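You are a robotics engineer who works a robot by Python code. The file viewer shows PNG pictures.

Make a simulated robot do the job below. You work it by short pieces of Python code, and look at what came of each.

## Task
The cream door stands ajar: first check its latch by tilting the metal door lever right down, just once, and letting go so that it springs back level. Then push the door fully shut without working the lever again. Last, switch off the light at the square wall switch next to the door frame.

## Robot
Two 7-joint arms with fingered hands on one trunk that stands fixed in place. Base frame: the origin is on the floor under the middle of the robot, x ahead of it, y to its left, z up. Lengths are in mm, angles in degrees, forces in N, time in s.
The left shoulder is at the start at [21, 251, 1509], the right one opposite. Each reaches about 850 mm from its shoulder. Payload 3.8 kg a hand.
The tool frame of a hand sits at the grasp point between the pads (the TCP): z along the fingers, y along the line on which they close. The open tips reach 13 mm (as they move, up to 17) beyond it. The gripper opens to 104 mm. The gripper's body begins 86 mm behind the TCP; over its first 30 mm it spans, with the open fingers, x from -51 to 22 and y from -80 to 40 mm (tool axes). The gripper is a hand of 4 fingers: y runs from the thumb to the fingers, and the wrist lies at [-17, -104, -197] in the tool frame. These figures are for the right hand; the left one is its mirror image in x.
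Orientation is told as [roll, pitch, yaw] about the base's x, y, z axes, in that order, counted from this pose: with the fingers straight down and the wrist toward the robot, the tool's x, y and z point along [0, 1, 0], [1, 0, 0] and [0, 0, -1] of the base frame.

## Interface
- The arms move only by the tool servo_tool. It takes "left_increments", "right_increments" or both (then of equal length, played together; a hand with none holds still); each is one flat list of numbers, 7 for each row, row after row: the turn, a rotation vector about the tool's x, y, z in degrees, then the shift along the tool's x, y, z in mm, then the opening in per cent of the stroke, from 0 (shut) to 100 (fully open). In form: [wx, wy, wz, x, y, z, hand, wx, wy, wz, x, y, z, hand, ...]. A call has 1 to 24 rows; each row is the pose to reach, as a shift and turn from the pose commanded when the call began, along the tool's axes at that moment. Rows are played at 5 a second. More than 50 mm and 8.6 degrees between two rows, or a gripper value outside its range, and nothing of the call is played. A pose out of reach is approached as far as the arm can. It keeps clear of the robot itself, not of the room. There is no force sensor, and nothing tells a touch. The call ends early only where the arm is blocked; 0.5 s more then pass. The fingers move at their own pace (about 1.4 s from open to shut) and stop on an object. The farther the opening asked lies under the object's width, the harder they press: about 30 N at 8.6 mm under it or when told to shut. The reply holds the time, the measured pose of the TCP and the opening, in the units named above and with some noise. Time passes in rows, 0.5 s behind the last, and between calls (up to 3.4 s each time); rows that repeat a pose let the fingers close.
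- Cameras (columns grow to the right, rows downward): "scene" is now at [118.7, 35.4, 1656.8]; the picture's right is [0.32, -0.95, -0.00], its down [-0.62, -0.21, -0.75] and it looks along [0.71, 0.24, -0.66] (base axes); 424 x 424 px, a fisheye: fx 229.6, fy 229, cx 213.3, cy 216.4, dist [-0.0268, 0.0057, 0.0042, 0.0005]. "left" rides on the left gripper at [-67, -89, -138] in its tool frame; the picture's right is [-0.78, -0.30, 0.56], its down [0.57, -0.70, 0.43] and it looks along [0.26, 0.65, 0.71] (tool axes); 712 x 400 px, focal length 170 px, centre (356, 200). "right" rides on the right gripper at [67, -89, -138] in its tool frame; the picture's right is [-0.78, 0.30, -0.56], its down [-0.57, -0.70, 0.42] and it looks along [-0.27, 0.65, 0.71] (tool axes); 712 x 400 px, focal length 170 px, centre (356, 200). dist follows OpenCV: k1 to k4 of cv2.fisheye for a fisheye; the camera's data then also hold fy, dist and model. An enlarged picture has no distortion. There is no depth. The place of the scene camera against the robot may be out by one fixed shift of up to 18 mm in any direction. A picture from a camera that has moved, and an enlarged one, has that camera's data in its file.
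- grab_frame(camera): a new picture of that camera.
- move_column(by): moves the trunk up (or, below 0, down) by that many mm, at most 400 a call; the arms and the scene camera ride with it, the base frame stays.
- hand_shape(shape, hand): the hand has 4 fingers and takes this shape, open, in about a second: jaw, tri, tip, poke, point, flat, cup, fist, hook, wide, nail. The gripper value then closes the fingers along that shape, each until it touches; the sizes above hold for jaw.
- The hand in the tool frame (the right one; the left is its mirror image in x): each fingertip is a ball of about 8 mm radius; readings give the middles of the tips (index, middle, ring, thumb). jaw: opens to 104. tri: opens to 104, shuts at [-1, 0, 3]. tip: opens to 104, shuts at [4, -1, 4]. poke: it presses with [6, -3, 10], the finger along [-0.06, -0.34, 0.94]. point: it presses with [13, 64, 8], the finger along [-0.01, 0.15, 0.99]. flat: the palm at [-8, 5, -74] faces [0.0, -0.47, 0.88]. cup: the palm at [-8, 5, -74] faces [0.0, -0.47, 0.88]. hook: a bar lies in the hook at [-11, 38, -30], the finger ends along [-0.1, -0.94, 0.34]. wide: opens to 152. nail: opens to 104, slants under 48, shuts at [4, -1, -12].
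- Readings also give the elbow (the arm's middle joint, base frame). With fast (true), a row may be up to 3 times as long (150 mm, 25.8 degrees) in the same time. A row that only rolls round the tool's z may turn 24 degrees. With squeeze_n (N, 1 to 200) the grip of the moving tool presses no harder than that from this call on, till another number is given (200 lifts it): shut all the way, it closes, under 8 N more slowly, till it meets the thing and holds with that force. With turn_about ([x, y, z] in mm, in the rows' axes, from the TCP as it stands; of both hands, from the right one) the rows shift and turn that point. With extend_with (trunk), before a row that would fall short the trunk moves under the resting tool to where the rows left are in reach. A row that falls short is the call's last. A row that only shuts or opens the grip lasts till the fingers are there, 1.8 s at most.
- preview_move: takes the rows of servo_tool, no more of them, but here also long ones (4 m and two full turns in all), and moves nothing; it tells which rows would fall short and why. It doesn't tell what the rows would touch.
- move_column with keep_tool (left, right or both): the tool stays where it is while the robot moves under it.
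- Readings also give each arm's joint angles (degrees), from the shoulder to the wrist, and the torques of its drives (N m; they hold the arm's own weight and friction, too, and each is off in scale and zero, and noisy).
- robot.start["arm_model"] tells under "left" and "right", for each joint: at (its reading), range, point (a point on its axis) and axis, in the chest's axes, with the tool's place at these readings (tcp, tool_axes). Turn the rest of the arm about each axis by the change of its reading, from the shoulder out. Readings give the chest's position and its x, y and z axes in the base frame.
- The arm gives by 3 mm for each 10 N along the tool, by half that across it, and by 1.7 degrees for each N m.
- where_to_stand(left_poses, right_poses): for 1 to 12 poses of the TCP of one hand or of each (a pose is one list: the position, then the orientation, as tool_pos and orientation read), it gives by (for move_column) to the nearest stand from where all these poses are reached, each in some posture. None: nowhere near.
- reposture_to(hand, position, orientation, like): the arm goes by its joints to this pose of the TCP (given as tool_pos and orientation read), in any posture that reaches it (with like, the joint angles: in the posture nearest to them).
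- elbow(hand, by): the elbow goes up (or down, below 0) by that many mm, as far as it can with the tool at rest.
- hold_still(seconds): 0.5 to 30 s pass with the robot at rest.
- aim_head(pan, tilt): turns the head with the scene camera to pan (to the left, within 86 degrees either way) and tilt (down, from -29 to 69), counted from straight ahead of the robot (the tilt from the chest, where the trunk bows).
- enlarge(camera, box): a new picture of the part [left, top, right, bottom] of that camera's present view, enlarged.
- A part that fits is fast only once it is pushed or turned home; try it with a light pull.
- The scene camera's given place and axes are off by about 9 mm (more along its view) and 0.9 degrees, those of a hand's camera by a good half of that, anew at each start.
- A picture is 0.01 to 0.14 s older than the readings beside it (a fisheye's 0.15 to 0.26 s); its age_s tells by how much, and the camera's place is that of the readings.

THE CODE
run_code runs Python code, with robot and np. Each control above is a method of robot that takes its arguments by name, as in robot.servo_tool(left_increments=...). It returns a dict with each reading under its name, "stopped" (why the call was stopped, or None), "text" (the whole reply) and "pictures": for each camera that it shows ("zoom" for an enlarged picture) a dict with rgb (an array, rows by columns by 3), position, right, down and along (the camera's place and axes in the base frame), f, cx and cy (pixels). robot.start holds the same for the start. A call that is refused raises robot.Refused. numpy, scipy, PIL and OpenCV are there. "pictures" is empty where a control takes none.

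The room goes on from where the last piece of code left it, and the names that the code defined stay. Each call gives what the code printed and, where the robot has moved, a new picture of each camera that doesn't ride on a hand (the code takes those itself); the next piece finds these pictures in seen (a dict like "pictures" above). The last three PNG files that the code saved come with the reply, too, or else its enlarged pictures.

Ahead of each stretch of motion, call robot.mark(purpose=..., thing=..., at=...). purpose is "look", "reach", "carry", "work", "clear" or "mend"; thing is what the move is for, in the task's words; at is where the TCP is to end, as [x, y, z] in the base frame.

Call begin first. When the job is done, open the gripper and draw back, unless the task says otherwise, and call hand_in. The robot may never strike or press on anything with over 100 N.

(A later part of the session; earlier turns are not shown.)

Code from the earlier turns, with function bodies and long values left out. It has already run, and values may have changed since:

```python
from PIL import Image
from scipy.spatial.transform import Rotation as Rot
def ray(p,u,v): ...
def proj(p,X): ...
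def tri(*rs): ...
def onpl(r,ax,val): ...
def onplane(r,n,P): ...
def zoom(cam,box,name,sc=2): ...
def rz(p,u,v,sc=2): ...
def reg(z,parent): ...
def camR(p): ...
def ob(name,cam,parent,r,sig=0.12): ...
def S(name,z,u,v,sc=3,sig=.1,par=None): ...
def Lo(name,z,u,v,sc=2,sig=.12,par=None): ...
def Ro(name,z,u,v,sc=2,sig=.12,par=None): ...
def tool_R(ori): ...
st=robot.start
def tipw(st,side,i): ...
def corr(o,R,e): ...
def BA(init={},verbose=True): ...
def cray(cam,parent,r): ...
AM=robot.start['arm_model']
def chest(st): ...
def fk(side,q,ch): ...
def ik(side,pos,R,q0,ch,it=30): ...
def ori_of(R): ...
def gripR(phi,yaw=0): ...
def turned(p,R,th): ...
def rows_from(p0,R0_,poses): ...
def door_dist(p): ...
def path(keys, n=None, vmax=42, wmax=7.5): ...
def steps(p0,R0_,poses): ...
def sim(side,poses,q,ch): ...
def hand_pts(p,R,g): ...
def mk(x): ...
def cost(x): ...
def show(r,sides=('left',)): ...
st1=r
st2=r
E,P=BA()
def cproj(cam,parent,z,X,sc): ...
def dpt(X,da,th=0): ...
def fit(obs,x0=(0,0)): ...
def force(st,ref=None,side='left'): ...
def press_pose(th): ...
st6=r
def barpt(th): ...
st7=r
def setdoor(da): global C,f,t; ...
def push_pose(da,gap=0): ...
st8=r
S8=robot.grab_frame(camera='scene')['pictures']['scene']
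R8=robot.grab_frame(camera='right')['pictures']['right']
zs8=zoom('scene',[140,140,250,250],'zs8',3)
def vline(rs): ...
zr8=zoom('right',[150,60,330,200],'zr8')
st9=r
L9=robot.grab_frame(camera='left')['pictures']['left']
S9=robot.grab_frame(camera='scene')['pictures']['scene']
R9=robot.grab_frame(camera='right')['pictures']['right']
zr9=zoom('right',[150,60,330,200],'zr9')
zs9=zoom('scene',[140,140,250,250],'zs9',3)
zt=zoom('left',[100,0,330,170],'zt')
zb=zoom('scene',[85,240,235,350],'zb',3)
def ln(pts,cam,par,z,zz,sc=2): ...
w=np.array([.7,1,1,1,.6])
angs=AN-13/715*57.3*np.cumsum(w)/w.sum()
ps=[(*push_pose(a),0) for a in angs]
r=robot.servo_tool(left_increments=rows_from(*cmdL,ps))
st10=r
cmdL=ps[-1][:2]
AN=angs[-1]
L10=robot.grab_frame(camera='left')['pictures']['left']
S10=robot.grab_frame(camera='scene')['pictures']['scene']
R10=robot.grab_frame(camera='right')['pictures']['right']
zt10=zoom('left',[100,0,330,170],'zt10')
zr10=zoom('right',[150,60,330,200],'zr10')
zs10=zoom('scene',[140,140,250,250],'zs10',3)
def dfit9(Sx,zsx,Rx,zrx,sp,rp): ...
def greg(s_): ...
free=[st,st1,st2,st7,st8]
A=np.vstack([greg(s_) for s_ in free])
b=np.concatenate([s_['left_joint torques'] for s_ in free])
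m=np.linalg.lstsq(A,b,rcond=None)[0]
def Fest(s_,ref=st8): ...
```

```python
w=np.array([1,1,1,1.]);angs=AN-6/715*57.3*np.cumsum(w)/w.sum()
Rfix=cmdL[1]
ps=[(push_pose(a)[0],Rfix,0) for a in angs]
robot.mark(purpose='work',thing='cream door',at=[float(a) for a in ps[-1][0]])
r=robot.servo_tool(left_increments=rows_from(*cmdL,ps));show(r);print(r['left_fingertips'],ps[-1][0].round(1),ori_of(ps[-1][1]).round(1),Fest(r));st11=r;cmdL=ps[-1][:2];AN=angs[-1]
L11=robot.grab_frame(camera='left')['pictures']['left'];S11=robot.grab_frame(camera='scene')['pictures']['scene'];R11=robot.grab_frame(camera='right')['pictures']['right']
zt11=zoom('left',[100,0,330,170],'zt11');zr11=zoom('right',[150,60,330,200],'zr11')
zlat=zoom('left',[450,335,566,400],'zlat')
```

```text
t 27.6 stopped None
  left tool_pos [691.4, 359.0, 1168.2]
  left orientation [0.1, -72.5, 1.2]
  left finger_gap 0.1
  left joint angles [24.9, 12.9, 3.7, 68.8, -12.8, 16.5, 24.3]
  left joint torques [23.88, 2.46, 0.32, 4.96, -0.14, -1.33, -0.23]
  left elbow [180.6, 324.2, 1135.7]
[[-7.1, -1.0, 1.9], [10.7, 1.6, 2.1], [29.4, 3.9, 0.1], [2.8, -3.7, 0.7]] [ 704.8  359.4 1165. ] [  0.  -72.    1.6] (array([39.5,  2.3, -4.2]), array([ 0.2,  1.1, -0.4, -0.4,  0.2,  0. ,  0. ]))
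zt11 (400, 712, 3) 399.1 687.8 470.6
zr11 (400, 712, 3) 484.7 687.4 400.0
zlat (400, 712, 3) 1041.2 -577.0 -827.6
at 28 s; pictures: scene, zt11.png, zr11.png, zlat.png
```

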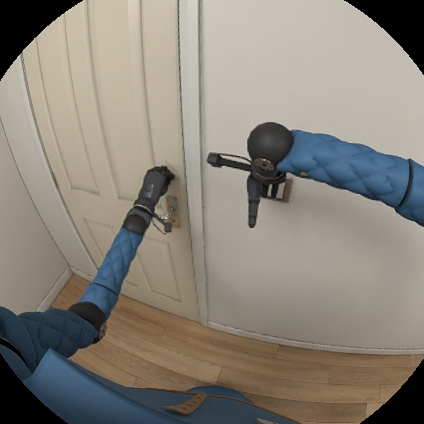

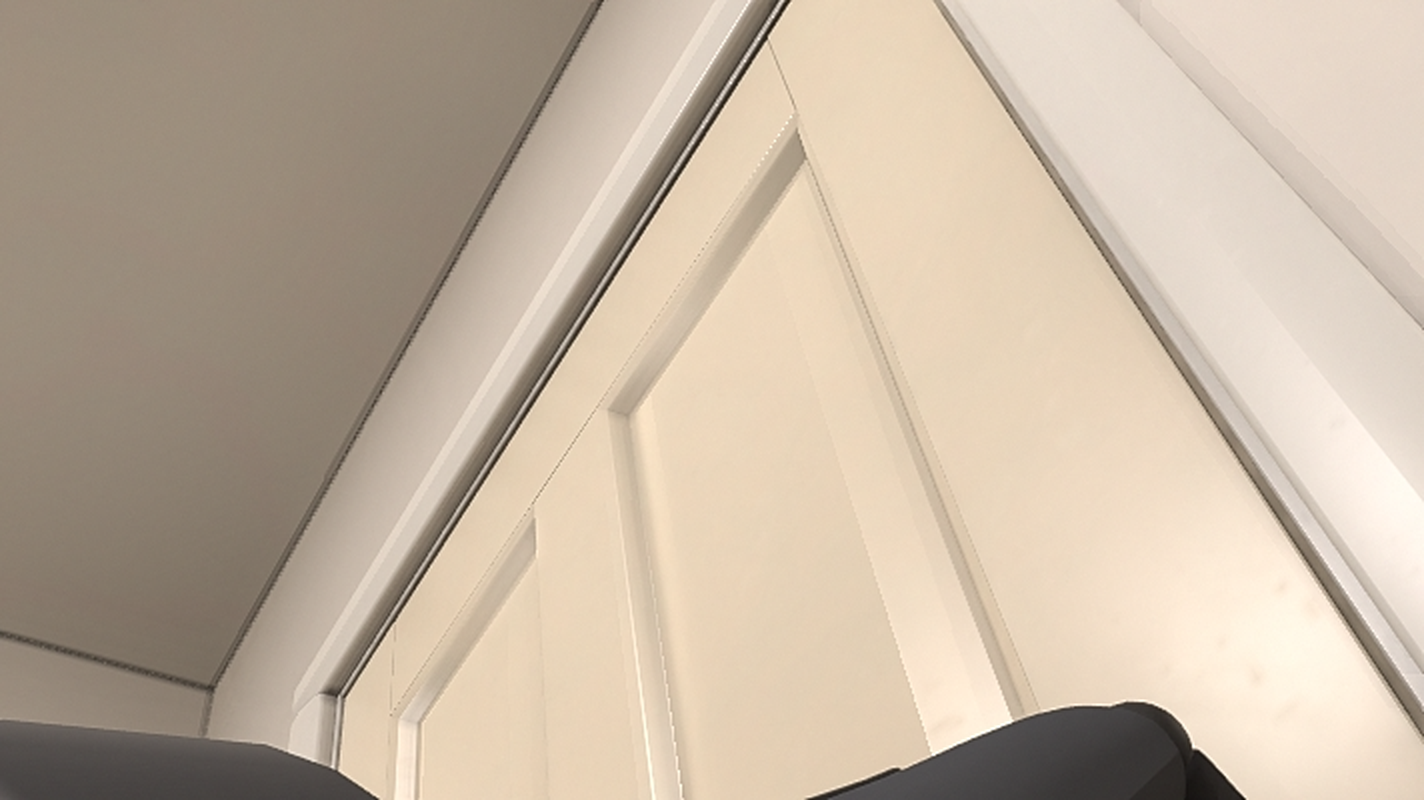

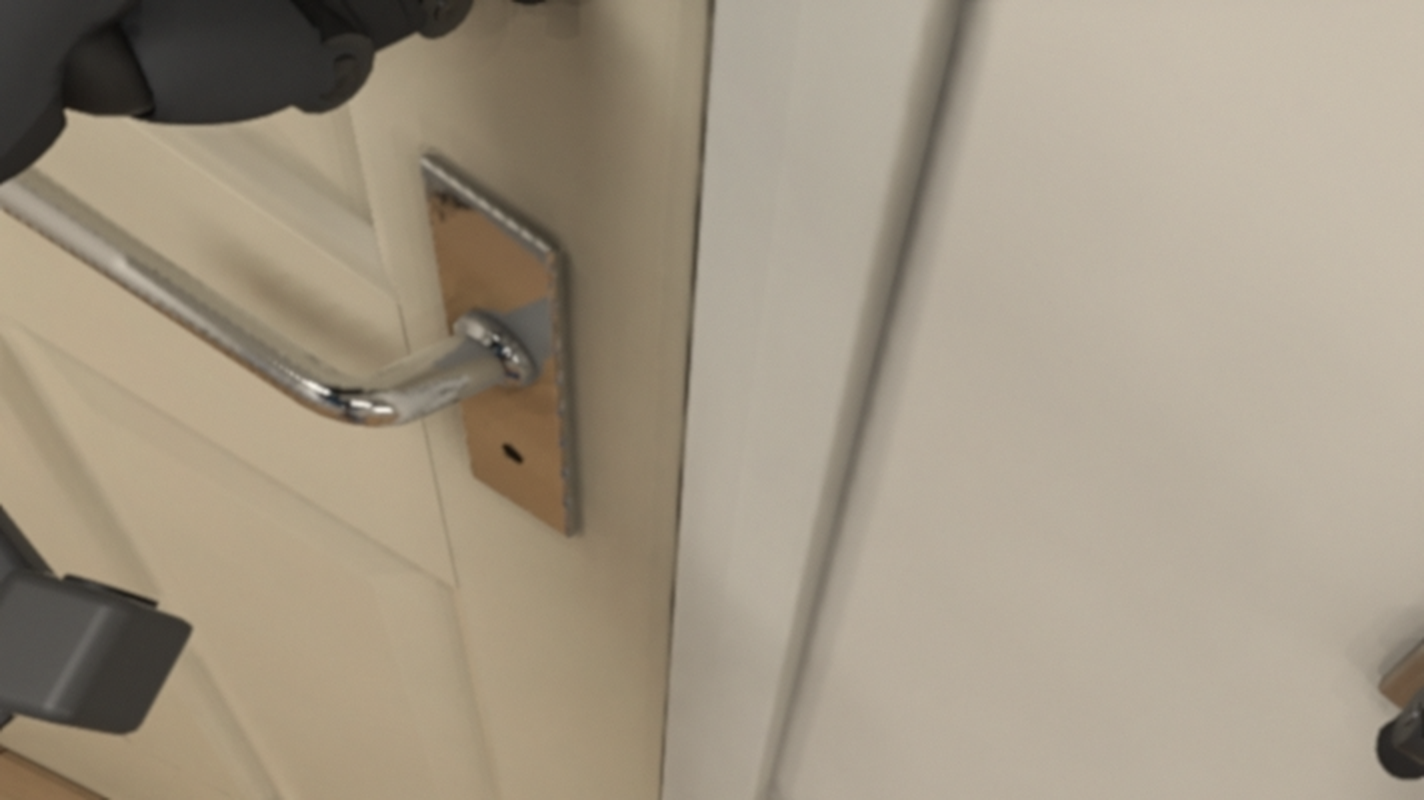

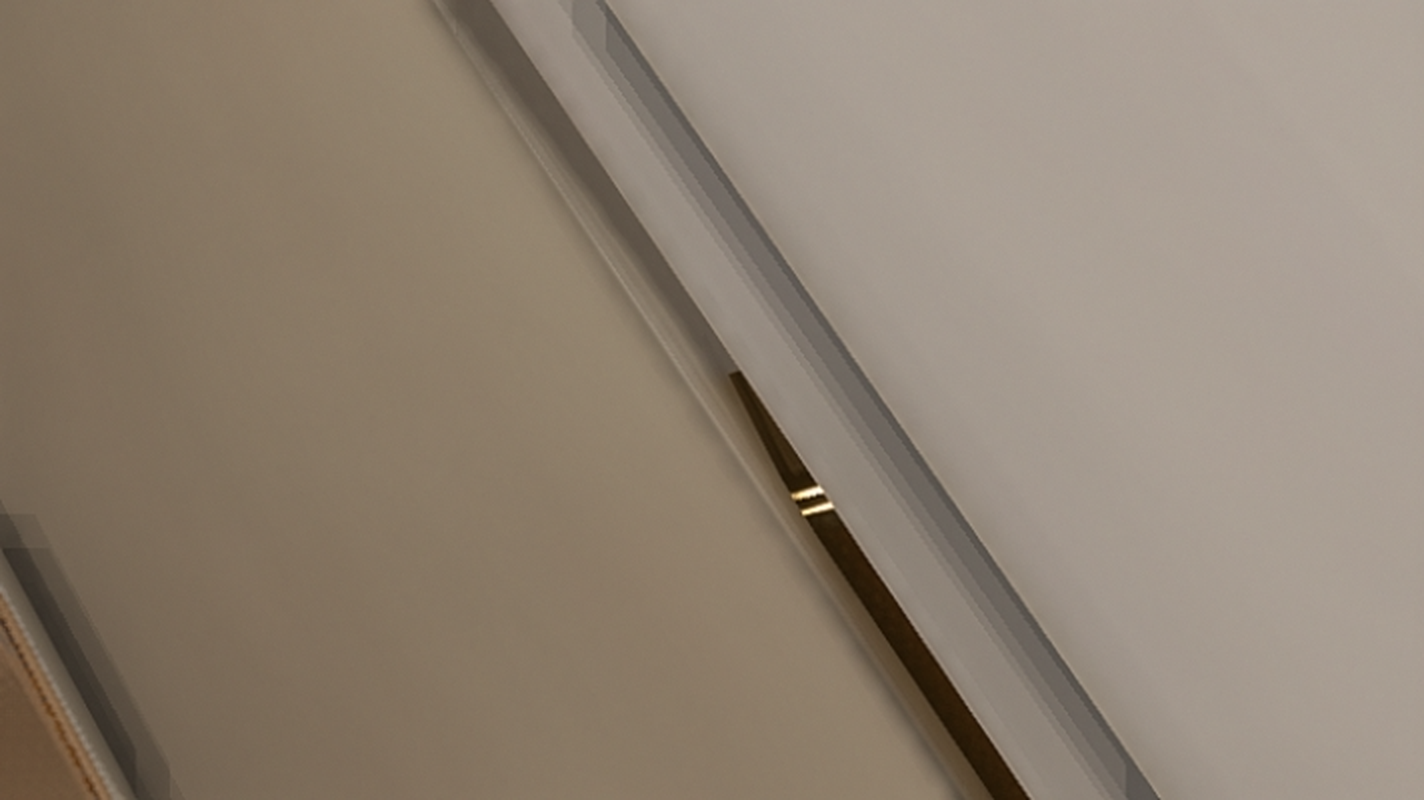

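```python
pc,Rc=cmdL
d=np.array([8,22,46,78,112,140,156,162.]);gs=[0,0,8,22,38,54,70,80]
ps=[(pc+np.array([-a,0,0]),Rc,g) for a,g in zip(d,gs)]
pv=robot.preview_move(left_increments=rows_from(pc,Rc,ps))['text'];print(pv);assert 'every row' in pv
robot.mark(purpose='clear',thing='cream door',at=[float(a) for a in ps[-1][0]])
r=robot.servo_tool(left_increments=rows_from(pc,Rc,ps));show(r,('left','right'));st12=r;cmdL=ps[-1][:2]
L12=robot.grab_frame(camera='left')['pictures']['left'];S12=robot.grab_frame(camera='scene')['pictures']['scene'];R12=robot.grab_frame(camera='right')['pictures']['right']
Image.fromarray(L12['rgb']).resize((1424,800),Image.LANCZOS).save('L12.png')
zr12=zoom('right',[150,60,330,200],'zr12');zs12=zoom('scene',[140,140,250,250],'zs12',3)
```

```text
every row is in reach
left fingertips at the last pose, as now bent (base frame): [[544.0, 353.0, 1163.0], [545.0, 371.0, 1166.0], [543.0, 390.0, 1169.0], [542.0, 363.0, 1161.0]]
t 29.7 stopped None
  left tool_pos [542.0, 360.7, 1164.4]
  left orientation [0.0, -72.2, 1.4]
  left finger_gap 48.0
  left joint angles [-4.6, 14.3, 9.5, 104.7, -9.8, 8.8, 26.0]
  left joint torques [9.49, 4.63, 1.9, 7.36, 0.2, 1.54, 0.09]
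  left elbow [25.6, 333.7, 1095.6]
  right tool_pos [547.9, 60.6, 1225.6]
  right orientation [-0.1, 0.1, 0.1]
  right finger_gap 103.5
  right joint angles [95.9, 3.5, -94.1, 81.1, -120.8, 80.1, -98.5]
  right joint torques [17.14, 1.0, 7.44, -0.59, -0.37, -0.43, -0.24]
  right elbow [347.1, -244.6, 1437.8]
zr12 (400, 712, 3) 484.7 687.4 400.0
zs12 (424, 424, 3) 821.8 285.0 297.3
at 30 s; pictures: scene, L12.png, zr12.png, zs12.png
```

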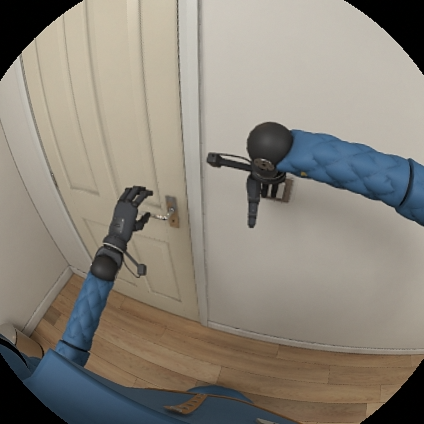

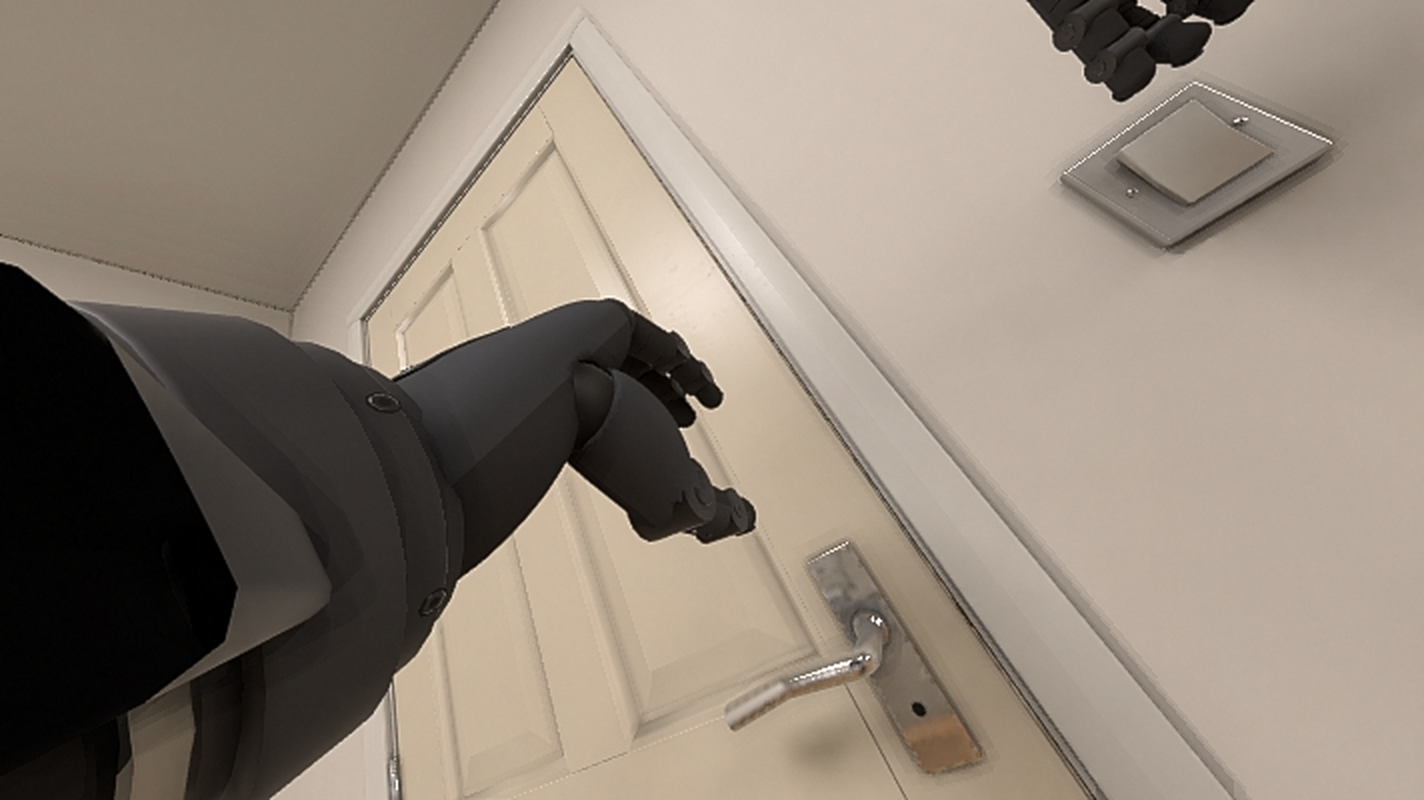

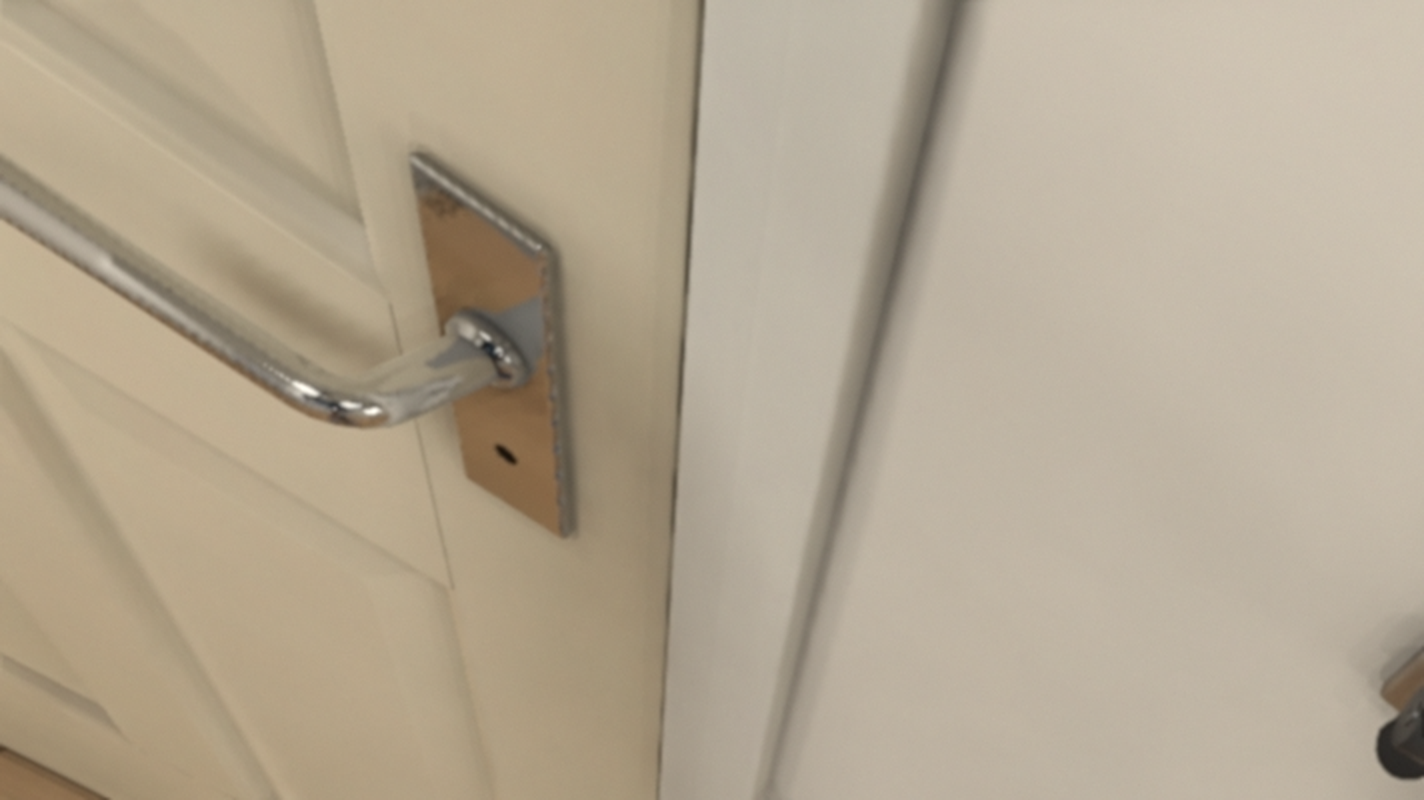

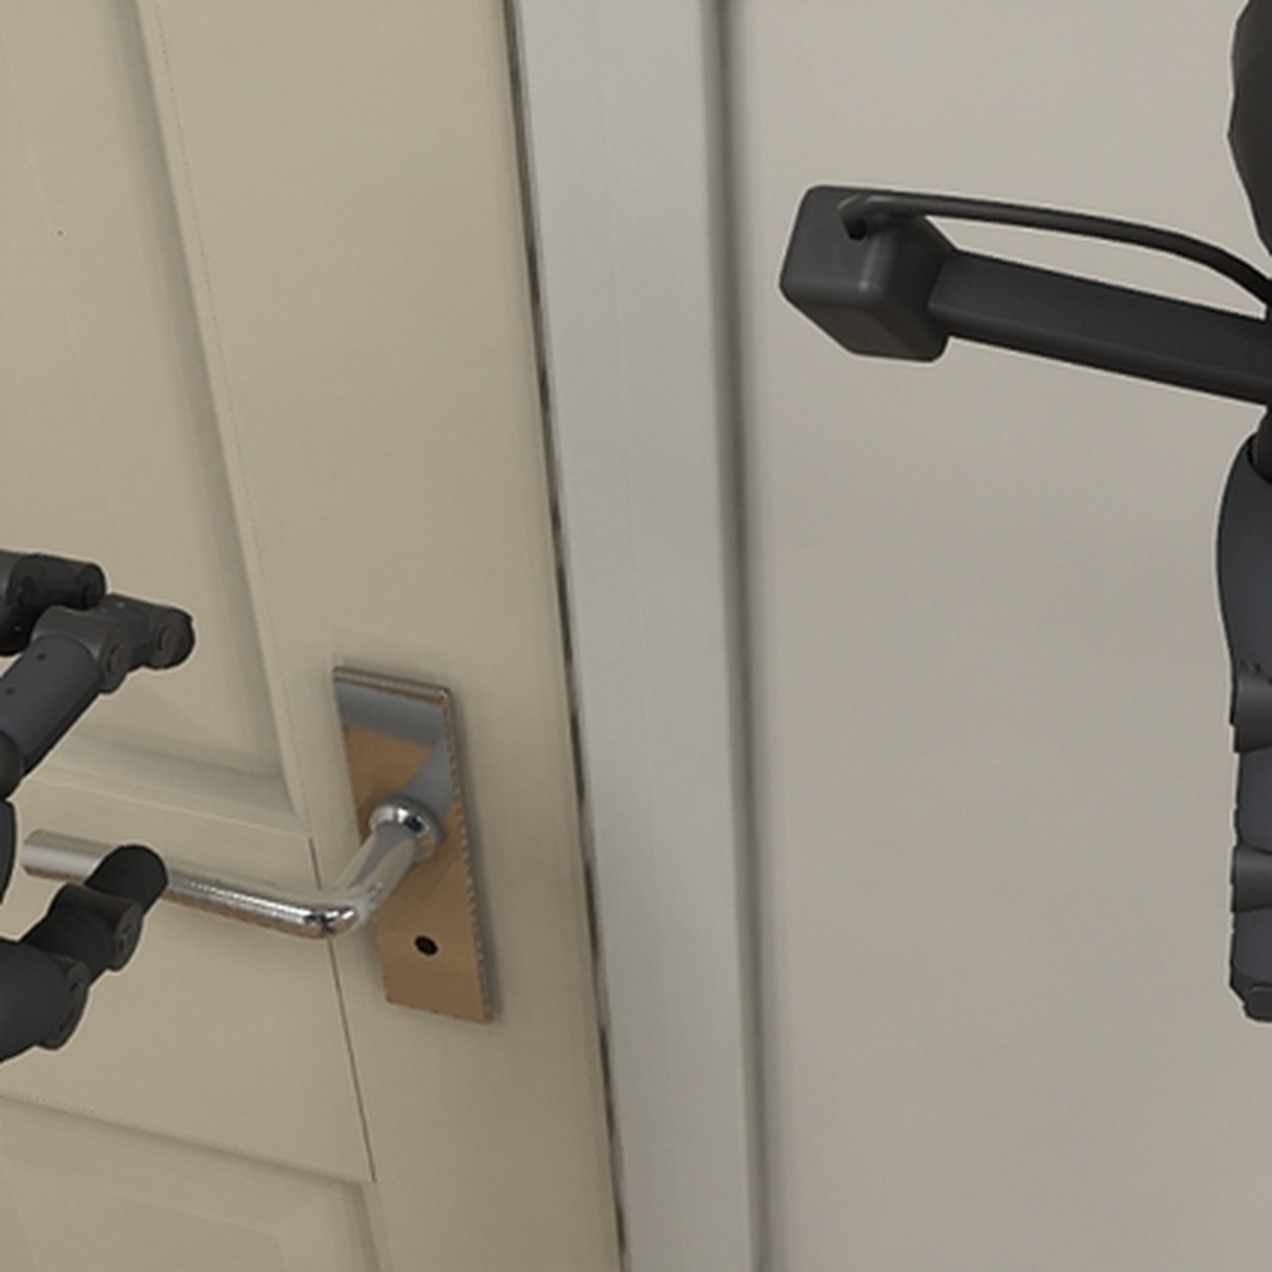

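```python
zl12=zoom('left',[520,20,690,130],'zl12')
for n in('scrL','scrR','rTL','rTR','rBL','rBR'):print(n,cproj('l',L12,zl12,P[n],2).round())
pR=np.array(st12['right_tool_pos']);RR=tool_R(st12['right_orientation'])
Rs=tool_R([0,-78,12]);TIP=np.array([6,-3,10.])
SW=np.array([681.5,20.5,1212.])
def sw_pose(gap): return SW-[gap,0,0]-Rs@TIP
psR=path([(pR,RR,100),(sw_pose(25),Rs,100)]);print(len(psR),steps(pR,RR,psR))
q=st12['right_joint angles']
for p,R,g in psR+[(sw_pose(-9),Rs,100)]:
    q,e=ik('right',p,R,q,chest(st12));pts=fk('right',q,chest(st12))[2]
    print(p.round(),q.round(),round(e,1),pts[3].round(),pts[5].round(),'max x',max((p+R@np.array(v))[0] for v in([6,-3,11],[0,42,-10],[-40,42,-10],[0,42,-60])).round())
print(robot.preview_move(right_increments=rows_from(pR,RR,psR+[(sw_pose(-9),Rs,100)]))['text'])
```

```text
zl12 (400, 712, 3) 616.8 -549.5 654.5
scrL [431. 550.]
scrR [825. 292.]
rTL [389. 399.]
rTR [658. 213.]
rBL [643. 582.]
rBR [947. 396.]
13 (np.float64(9.824679534286153), np.float64(6.918264501319038))
[ 551.   59. 1225.] [  96.    4.  -95.   82. -124.   79.  -97.] 0.0 [ 345. -243. 1434.] [ 438.   41. 1417.] max x 593.0
[ 559.   56. 1225.] [  96.    5.  -97.   86. -130.   77.  -93.] 0.0 [ 346. -252. 1433.] [ 428.   34. 1404.] max x 600.0
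[ 567.   51. 1224.] [  95.    7. -100.   90. -138.   76.  -88.] 0.0 [ 346. -262. 1431.] [ 417.   25. 1387.] max x 607.0
[ 576.   47. 1223.] [  95.    8. -102.   93. -147.   75.  -83.] 0.0 [ 346. -270. 1426.] [ 408.   17. 1366.] max x 614.0
[ 585.   43. 1222.] [  94.    9. -105.   95. -156.   75.  -78.] 0.0 [ 345. -276. 1419.] [ 401.    8. 1344.] max x 620.0
[ 594.   39. 1222.] [  98.    8. -115.   96. -162.   73.  -67.] 1.4 [ 345. -269. 1440.] [ 398.   -0. 1320.] max x 626.0
[ 603.   35. 1221.] [ 110.   -1. -134.   96. -162.   71.  -45.] 3.6 [ 334. -223. 1494.] [ 397.   -9. 1295.] max x 632.0
[ 612.   30. 1220.] [ 113.  -10. -145.   95. -162.   73.  -30.] 11.2 [ 323. -180. 1508.] [ 396.  -10. 1273.] max x 637.0
[ 620.   26. 1219.] [ 111.  -12. -145.   92. -162.   79.  -25.] 38.6 [ 324. -168. 1494.] [ 391.    3. 1258.] max x 642.0
[ 629.   22. 1219.] [ 108.  -14. -145.   89. -162.   84.  -21.] 64.2 [ 325. -156. 1477.] [ 388.   17. 1242.] max x 646.0
[ 638.   18. 1218.] [ 104.  -16. -145.   85. -162.   88.  -17.] 87.2 [ 325. -147. 1457.] [ 389.   31. 1225.] max x 651.0
[ 645.   14. 1217.] [ 101.  -17. -145.   81. -162.   92.  -16.] 103.6 [ 326. -140. 1439.] [ 392.   41. 1210.] max x 654.0
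[ 649.   13. 1217.] [  99.  -17. -145.   78. -162.   93.  -15.] 111.3 [ 326. -138. 1428.] [ 395.   45. 1202.] max x 657.0
[ 683.   13. 1217.] [  95.  -17. -145.   68. -162.   86.  -15.] 119.4 [ 328. -142. 1408.] [ 433.   43. 1198.] max x 691.0
right hand would fall short: row 9, 10, 11, 12, 13, 14 (row 9: joint 3, 5 at its end (1 is at the shoulder); short by 10.0 mm and 7.0 degrees; another posture of the arm reaches the last pose; with extend_with the robot looks for a place from which the rows are in reach)
right fingertips at the last pose, as now bent (base frame): [[694.0, 26.0, 1277.0], [700.0, 4.0, 1277.0], [701.0, -20.0, 1278.0], [670.0, 9.0, 1160.0]]
at 30 s; pictures: scene, zl12.png
```

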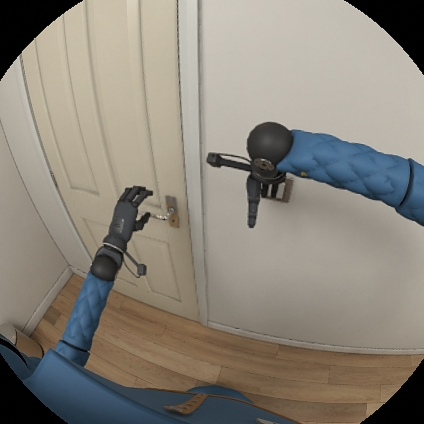

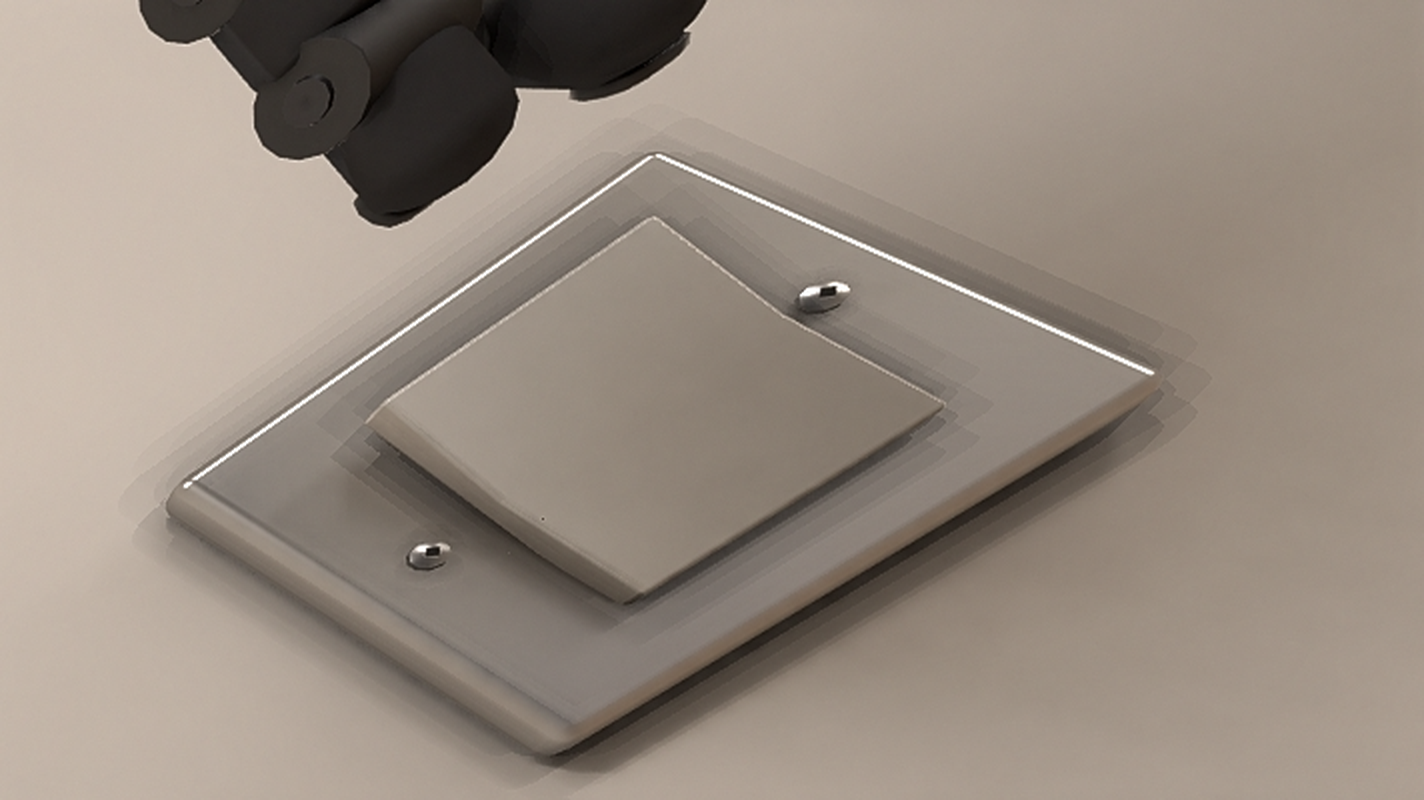

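```python
rg=np.array(AM['right']['range']);ch12=chest(st12)
res=[]
for shape,tip,fd in(('poke',np.array([6,-3,10.]),np.array([-.06,-.34,.94])),('point',np.array([13,64,8.]),np.array([-.01,.15,.99]))):
    fd=fd/np.linalg.norm(fd)
    for dn in (10,22,32):
        for lf in (0,12,24):
            D=np.array([np.cos(np.radians(dn))*np.cos(np.radians(lf)),np.cos(np.radians(dn))*np.sin(np.radians(lf)),-np.sin(np.radians(dn))])
            if D[0]<np.cos(np.radians(35)):continue
            a=RR@fd;ax=np.cross(a,D);Rm=Rot.from_rotvec(ax/np.linalg.norm(ax)*np.arccos(a@D)).as_matrix()@RR
            for roll in(-60,-40,-20,0,20,40,60):
                R=Rot.from_rotvec(D*np.radians(roll)).as_matrix()@Rm
                pe=SW-[25,0,0]-R@tip;pp=path([(pR,RR,100),(pe,R,100)],n=8)+[(pe+[34,0,0],R,100)]
                q=np.array(st12['right_joint angles']);mm=99;em=0;q0=q.copy()
                for p,Rr,g in pp:
                    q,e=ik('right',p,Rr,q,ch12,12);mm=min(mm,(q-rg[:,0]).min(),(rg[:,1]-q).min());em=max(em,e)
                res.append((shape,dn,lf,roll,round(np.degrees(Rot.from_matrix(R@RR.T).magnitude())),round(mm),round(em,1),round(np.abs(q-q0).max()),q.round(),R))
ok=[x for x in res if x[6]<1 and x[5]>8]
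for x in sorted(ok,key=lambda x:x[4])[:25]:print(x[:9],ori_of(x[9]).round())
print([x[:9] for x in sorted(ok,key=lambda x:x[4]) if x[0]=='poke'][:6])
```

```text
[]
at 30 s; pictures: none, as the robot has not moved
```

```python
for x in sorted(res,key=lambda x:(round(x[6]),-x[5]))[:25]:print(x[:9],ori_of(x[9]).round())
rng=np.random.default_rng(0)
q0=np.array(st12['right_joint angles'])
sols=[]
for i in range(150):
    q,e=ik('right',sw_pose(25),Rs,rng.uniform(rg[:,0],rg[:,1]),ch12,60)
    if e<.5:sols.append((np.abs(q-q0).max().round(),np.abs(q-q0).sum().round(),q.round(),fk('right',q,ch12)[2][3].round()))
for s_ in sorted(sols,key=lambda x:x[1])[:40:3]:print(s_)
```

```text
('point', 32, 0, 60, 76, 2, np.float64(0.2), 77, array([  80.,  -17., -110.,   51., -162.,   88.,  -21.])) [ 52. -20. -65.]
('poke', 22, 24, 60, 103, 2, np.float64(1.0), 103, array([  80.,  -19., -115.,   41., -162.,   90.,    5.])) [ 73.  -9. -84.]
('point', 32, 0, 40, 63, 2, np.float64(0.8), 71, array([  86.,  -12., -121.,   64., -162.,   87.,  -27.])) [ 42. -35. -50.]
('point', 32, 12, 60, 76, 2, np.float64(0.7), 84, array([  83.,   -8., -107.,   65., -162.,   85.,  -15.])) [ 55. -12. -60.]
('point', 22, 0, 40, 71, 2, np.float64(1.7), 83, array([  84.,  -18., -134.,   56., -162.,   87.,  -16.])) [ 52. -41. -56.]
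('point', 22, 12, 60, 83, 2, np.float64(2.4), 100, array([  85.,  -12., -121.,   63., -162.,   84.,    1.])) [ 65. -15. -62.]
('poke', 22, 24, 40, 95, 2, np.float64(3.8), 106, array([  82.,  -19., -135.,   45., -162.,   90.,    7.])) [ 78. -27. -78.]
('point', 22, 0, 60, 82, 2, np.float64(4.0), 89, array([  79.,  -21., -122.,   44., -162.,   87.,  -10.])) [ 62. -24. -69.]
('point', 32, 0, 20, 53, 2, np.float64(3.7), 66, array([  93.,   -9., -134.,   74., -162.,   82.,  -32.])) [ 24. -45. -28.]
('point', 32, 12, 40, 63, 2, np.float64(3.5), 81, array([  90.,   -6., -123.,   73., -162.,   81.,  -17.])) [ 48. -27. -47.]
('poke', 32, 12, 40, 86, 2, np.float64(5.2), 87, array([  81.,  -21., -136.,   40., -162.,   91.,  -11.])) [ 68. -41. -77.]
('point', 22, 0, 20, 62, 2, np.float64(4.8), 77, array([  91.,  -16., -145.,   66., -162.,   85.,  -21.])) [ 32. -54. -34.]
('point', 22, 12, 40, 71, 2, np.float64(6.2), 97, array([  91.,  -13., -137.,   68., -162.,   82.,   -1.])) [ 58. -32. -52.]
('point', 10, 12, 60, 91, 2, np.float64(8.2), 115, array([  84.,  -19., -136.,   54., -162.,   84.,   17.])) [ 77. -18. -65.]
('point', 22, 24, 60, 83, 2, np.float64(9.4), 109, array([  91.,   -4., -121.,   76., -162.,   76.,   10.])) [ 67.  -5. -55.]
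('point', 32, 12, 20, 53, 2, np.float64(11.2), 83, array([  99.,   -9., -141.,   80., -162.,   75.,  -16.])) [ 35. -40. -29.]
('point', 32, 0, 0, 49, 2, np.float64(11.7), 63, array([ 102.,   -9., -145.,   82., -162.,   75.,  -35.])) [ -0. -49.   1.]
('point', 22, 24, 40, 72, 2, np.float64(16.8), 113, array([  98.,  -11., -142.,   78., -162.,   74.,   14.])) [ 62. -23. -46.]
('point', 10, 12, 40, 81, 2, np.float64(18.9), 108, array([  84.,  -20., -145.,   55., -162.,   85.,   10.])) [ 71. -37. -59.]
('poke', 10, 24, 60, 112, 2, np.float64(22.5), 118, array([  77.,  -21., -123.,   33., -162.,   88.,   19.])) [ 84.  -4. -85.]
('point', 10, 24, 60, 91, 2, np.float64(22.0), 131, array([  93.,  -14., -140.,   70., -162.,   77.,   33.])) [ 79.  -8. -56.]
('point', 22, 12, 20, 63, 2, np.float64(24.9), 93, array([  95.,  -14., -145.,   73., -162.,   81.,   -6.])) [ 44. -47. -35.]
('poke', 32, 12, 20, 80, 2, np.float64(30.5), 88, array([  87.,  -18., -145.,   53., -162.,   90.,  -10.])) [ 65. -58. -64.]
('point', 10, 24, 40, 81, 2, np.float64(32.7), 125, array([  91.,  -16., -145.,   68., -162.,   80.,   26.])) [ 75. -27. -51.]
('poke', 22, 24, 20, 90, 2, np.float64(38.5), 106, array([  83.,  -19., -145.,   48., -162.,   90.,    8.])) [ 82. -45. -73.]
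(np.float64(248.0), np.float64(353.0), array([  70.,   11., -107.,   74.,  127.,   74.,  -52.]), array([ 321., -287., 1288.]))
(np.float64(259.0), np.float64(371.0), array([  79.,    7., -122.,   74.,  139.,   82.,  -45.]), array([ 336., -268., 1328.]))
(np.float64(211.0), np.float64(386.0), array([ 39.,   7., -57.,  74.,  90.,  43., -64.]), array([ 238., -266., 1167.]))
(np.float64(192.0), np.float64(411.0), array([ 31.,  -1., -40.,  74.,  71.,  30., -61.]), array([ 204., -227., 1141.]))
(np.float64(188.0), np.float64(416.0), array([ 29.,  -2., -37.,  74.,  67.,  28., -59.]), array([ 198., -220., 1138.]))
(np.float64(149.0), np.float64(445.0), array([ 23., -14., -20.,  74.,  28.,  18., -36.]), array([ 169., -165., 1133.]))
(np.float64(122.0), np.float64(454.0), array([ 22., -19., -12.,  74.,   2.,  16., -16.]), array([ 159., -140., 1137.]))
(np.float64(121.0), np.float64(455.0), array([ 22., -19., -12.,  74.,   0.,  16., -15.]), array([ 158., -138., 1137.]))
(np.float64(214.0), np.float64(469.0), array([ 36.,   4., -50.,  74., -96., -38., 116.]), array([ 225., -253., 1156.]))
(np.float64(214.0), np.float64(474.0), array([ 42.,   9., -61.,  74., -86., -46., 116.]), array([ 247., -274., 1176.]))
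(np.float64(215.0), np.float64(476.0), array([ 45.,  10., -67.,  74., -81., -50., 116.]), array([ 258., -281., 1189.]))
(np.float64(217.0), np.float64(478.0), array([ 53.,  12., -79.,  74., -72., -58., 119.]), array([ 280., -292., 1216.]))
(np.float64(225.0), np.float64(498.0), array([  69.,   12., -105.,   74.,  -54.,  -73.,  127.]), array([ 319., -289., 1282.]))
(np.float64(237.0), np.float64(542.0), array([  82.,    5., -128.,   74.,  -36.,  -85.,  138.]), array([ 340., -257., 1344.]))
at 30 s; pictures: none, as the robot has not moved
```

```python
fd=np.array([-.01,.15,.99]);fd/=np.linalg.norm(fd);BALL=np.array([13,64,8.])-8*fd
cands={}
for dn in (35,42,48):
    for lf in (-8,0,10):
        D=np.array([np.cos(np.radians(dn))*np.cos(np.radians(lf)),np.cos(np.radians(dn))*np.sin(np.radians(lf)),-np.sin(np.radians(dn))])
        a=RR@fd;ax=np.cross(a,D);Rm=Rot.from_rotvec(ax/np.linalg.norm(ax)*np.arccos(a@D)).as_matrix()@RR
        for roll in(0,20):
            R=Rot.from_rotvec(D*np.radians(roll)).as_matrix()@Rm
            pe=SW-[33,0,0]-R@BALL;pp=path([(pR,RR,100),(pe,R,100)])+[(pe+[34,0,0],R,100)]
            q=np.array(st12['right_joint angles']);mm=99;em=0
            for p,Rr,g in pp:
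                q,e=ik('right',p,Rr,q,ch12,12);mm=min(mm,(q-rg[:,0]).min(),(rg[:,1]-q).min());em=max(em,e)
            cands[dn,lf,roll]=R
            print(dn,lf,roll,round(np.degrees(Rot.from_matrix(R@RR.T).magnitude())),pe.round(),q.round(),round(mm),round(em,1),robot.preview_move(right_increments=rows_from(pR,RR,pp))['text'][:70].split('\n')[0])
```

```text
35 -8 0 46 [ 604.    5. 1168.] [  99.   -6. -137.   82. -162.   77.  -51.] 2 4.2 every row is in reach
35 -8 20 50 [ 605.   27. 1165.] [  90.   -8. -127.   72. -162.   86.  -45.] 2 0.8 every row is in reach
35 0 0 46 [ 605.    7. 1167.] [ 103.   -8. -145.   84. -162.   73.  -37.] 2 10.5 every row is in reach
35 0 20 50 [ 605.   29. 1166.] [  93.   -7. -130.   76. -162.   82.  -36.] 2 3.2 every row is in reach
35 10 0 47 [ 606.    9. 1165.] [ 105.   -8. -145.   86. -162.   69.  -25.] 2 27.4 right hand would fall short: row 9, 10 (row 9: joint 3, 5 at its end (
35 10 20 51 [ 603.   31. 1168.] [  97.   -6. -135.   80. -162.   76.  -24.] 2 7.7 every row is in reach
42 -8 0 39 [ 599.    6. 1174.] [  96.    1. -125.   84. -162.   75.  -64.] 2 3.5 every row is in reach
42 -8 20 44 [ 600.   28. 1171.] [  88.   -4. -116.   74. -162.   85.  -55.] 2 0.4 every row is in reach
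42 0 0 39 [ 600.    7. 1172.] [ 101.    0. -132.   86. -162.   70.  -51.] 2 9.8 every row is in reach
42 0 20 44 [ 599.   29. 1172.] [  90.   -2. -119.   78. -162.   81.  -48.] 2 1.8 every row is in reach
42 10 0 40 [ 600.    9. 1171.] [ 106.   -3. -143.   88. -162.   63.  -33.] 2 21.6 every row is in reach
42 10 20 44 [ 598.   31. 1173.] [  94.    1. -122.   82. -162.   75.  -39.] 2 5.5 every row is in reach
48 -8 0 33 [ 595.    6. 1179.] [  91.    6. -113.   84. -162.   75.  -76.] 2 0.3 every row is in reach
48 -8 20 39 [ 596.   28. 1176.] [  88.   -2. -110.   75. -158.   84.  -62.] 5 0.0 every row is in reach
48 0 0 33 [ 596.    7. 1177.] [  94.    7. -117.   87. -162.   70.  -68.] 2 5.9 every row is in reach
48 0 20 39 [ 595.   29. 1177.] [  87.    2. -108.   79. -161.   81.  -59.] 2 0.0 every row is in reach
48 10 0 34 [ 596.    8. 1177.] [  98.    8. -124.   88. -162.   63.  -57.] 2 14.5 every row is in reach
48 10 20 39 [ 595.   30. 1178.] [  88.    5. -109.   83. -162.   76.  -53.] 2 2.2 every row is in reach
at 30 s; pictures: scene
```

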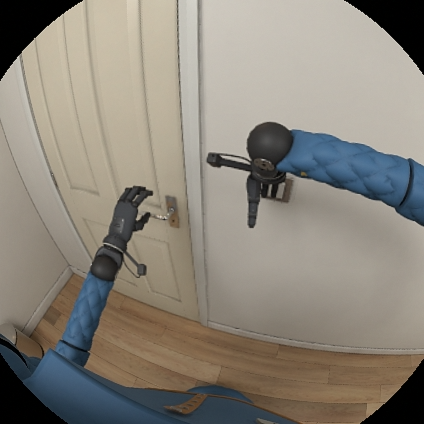

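```python
Rs=cands[42,-8,20];SW=np.array([681.7,20.5,1211.])
robot.mark(purpose='reach',thing='square wall switch',at=[float(a) for a in SW-[8,0,0]-Rs@BALL])
r=robot.hand_shape(shape='point',hand='right');print(r['right_fingertips'],r['right_tool_pos'],r['right_finger_gap'])
BALL=np.array(r['right_fingertips'][0]);print(BALL)
pR=np.array(r['right_tool_pos']);RR=tool_R(r['right_orientation'])
pe=SW-[8+25,0,0]-Rs@BALL
psR=path([(pR,RR,100),(pe,Rs,100)]);print(len(psR),steps(pR,RR,psR))
pv=robot.preview_move(right_increments=rows_from(pR,RR,psR+[(pe+[34,0,0],Rs,100)]))['text'];print(pv);assert 'every row' in pv
r=robot.servo_tool(right_increments=rows_from(pR,RR,psR));show(r,('right',));st13=r;cmdR=psR[-1][:2]
print(pe,ori_of(Rs),r['right_fingertips'],tipw(r,'right',0))
L13=robot.grab_frame(camera='left')['pictures']['left'];S13=robot.grab_frame(camera='scene')['pictures']['scene'];R13=robot.grab_frame(camera='right')['pictures']['right']
zl13=zoom('left',[500,10,680,130],'zl13')
a=proj(R13,SW);zr13=zoom('right',[int(a[0])-80,int(a[1])-50,int(a[0])+80,int(a[1])+50],'zr13')
zs13=zoom('scene',[240,150,310,220],'zs13',3)
for cam,par,z,sc in(('l',L13,zl13,2),('r',R13,zr13,2),('s',S13,zs13,3)):print(cam,[(n,cproj(cam,par,z,X,sc).round()) for n,X in(('rTL',P['rTL']),('rTR',P['rTR']),('rBL',P['rBL']),('SW',SW),('tip',tipw(r,'right',0)))])
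```

```text
[[12.8, 65.1, -2.1], [-10.6, -6.8, -53.1], [-29.9, -11.4, -54.5], [20.7, 33.3, -27.9]] [547.8, 60.6, 1225.7] 0.1
[12.8 65.1 -2.1]
8 (np.float64(13.218107144809343), np.float64(6.879991282805877))
every row is in reach
right fingertips at the last pose, as now bent (base frame): [[682.0, 20.0, 1212.0], [591.0, 22.0, 1204.0], [581.0, 5.0, 1200.0], [644.0, 37.0, 1214.0]]
t 34.2 stopped None
  right tool_pos [599.6, 27.1, 1169.0]
  right orientation [12.4, -38.1, -23.4]
  right finger_gap 0.1
  right joint angles [87.9, -1.4, -115.1, 84.5, -163.7, 92.8, -53.1]
  right joint torques [17.43, 0.16, 6.26, -0.81, -0.71, 0.21, -0.27]
  right elbow [345.1, -217.2, 1381.0]
[ 599.59696331   28.45431833 1167.0468362 ] [ 11.98983943 -38.18913161 -23.2615727 ] [[13.2, 63.6, -0.2], [-11.2, -7.2, -55.5], [-29.2, -10.0, -60.9], [17.2, 29.8, -25.8]] [ 648.92000576   19.75794031 1210.62776948]
zl13 (400, 712, 3) 565.4 -424.0 633.3
zr13 (400, 712, 3) 678.5 360.0 288.0
zs13 (424, 424, 3) 1215.7 -142.5 396.4
l [('rTL', array([515., 433.])), ('rTR', array([761., 262.])), ('rBL', array([748., 601.])), ('SW', array([673., 383.])), ('tip', array([818., 219.]))]
r [('rTL', array([637., 308.])), ('rTR', array([831., 407.])), ('rBL', array([494., 561.])), ('SW', array([709., 403.])), ('tip', array([781., 463.]))]
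s [('rTL', array([507., 612.])), ('rTR', array([770., 655.])), ('rBL', array([460., 850.])), ('SW', array([628., 675.])), ('tip', array([612., 784.]))]
at 34 s; pictures: scene, zl13.png, zr13.png, zs13.png
```

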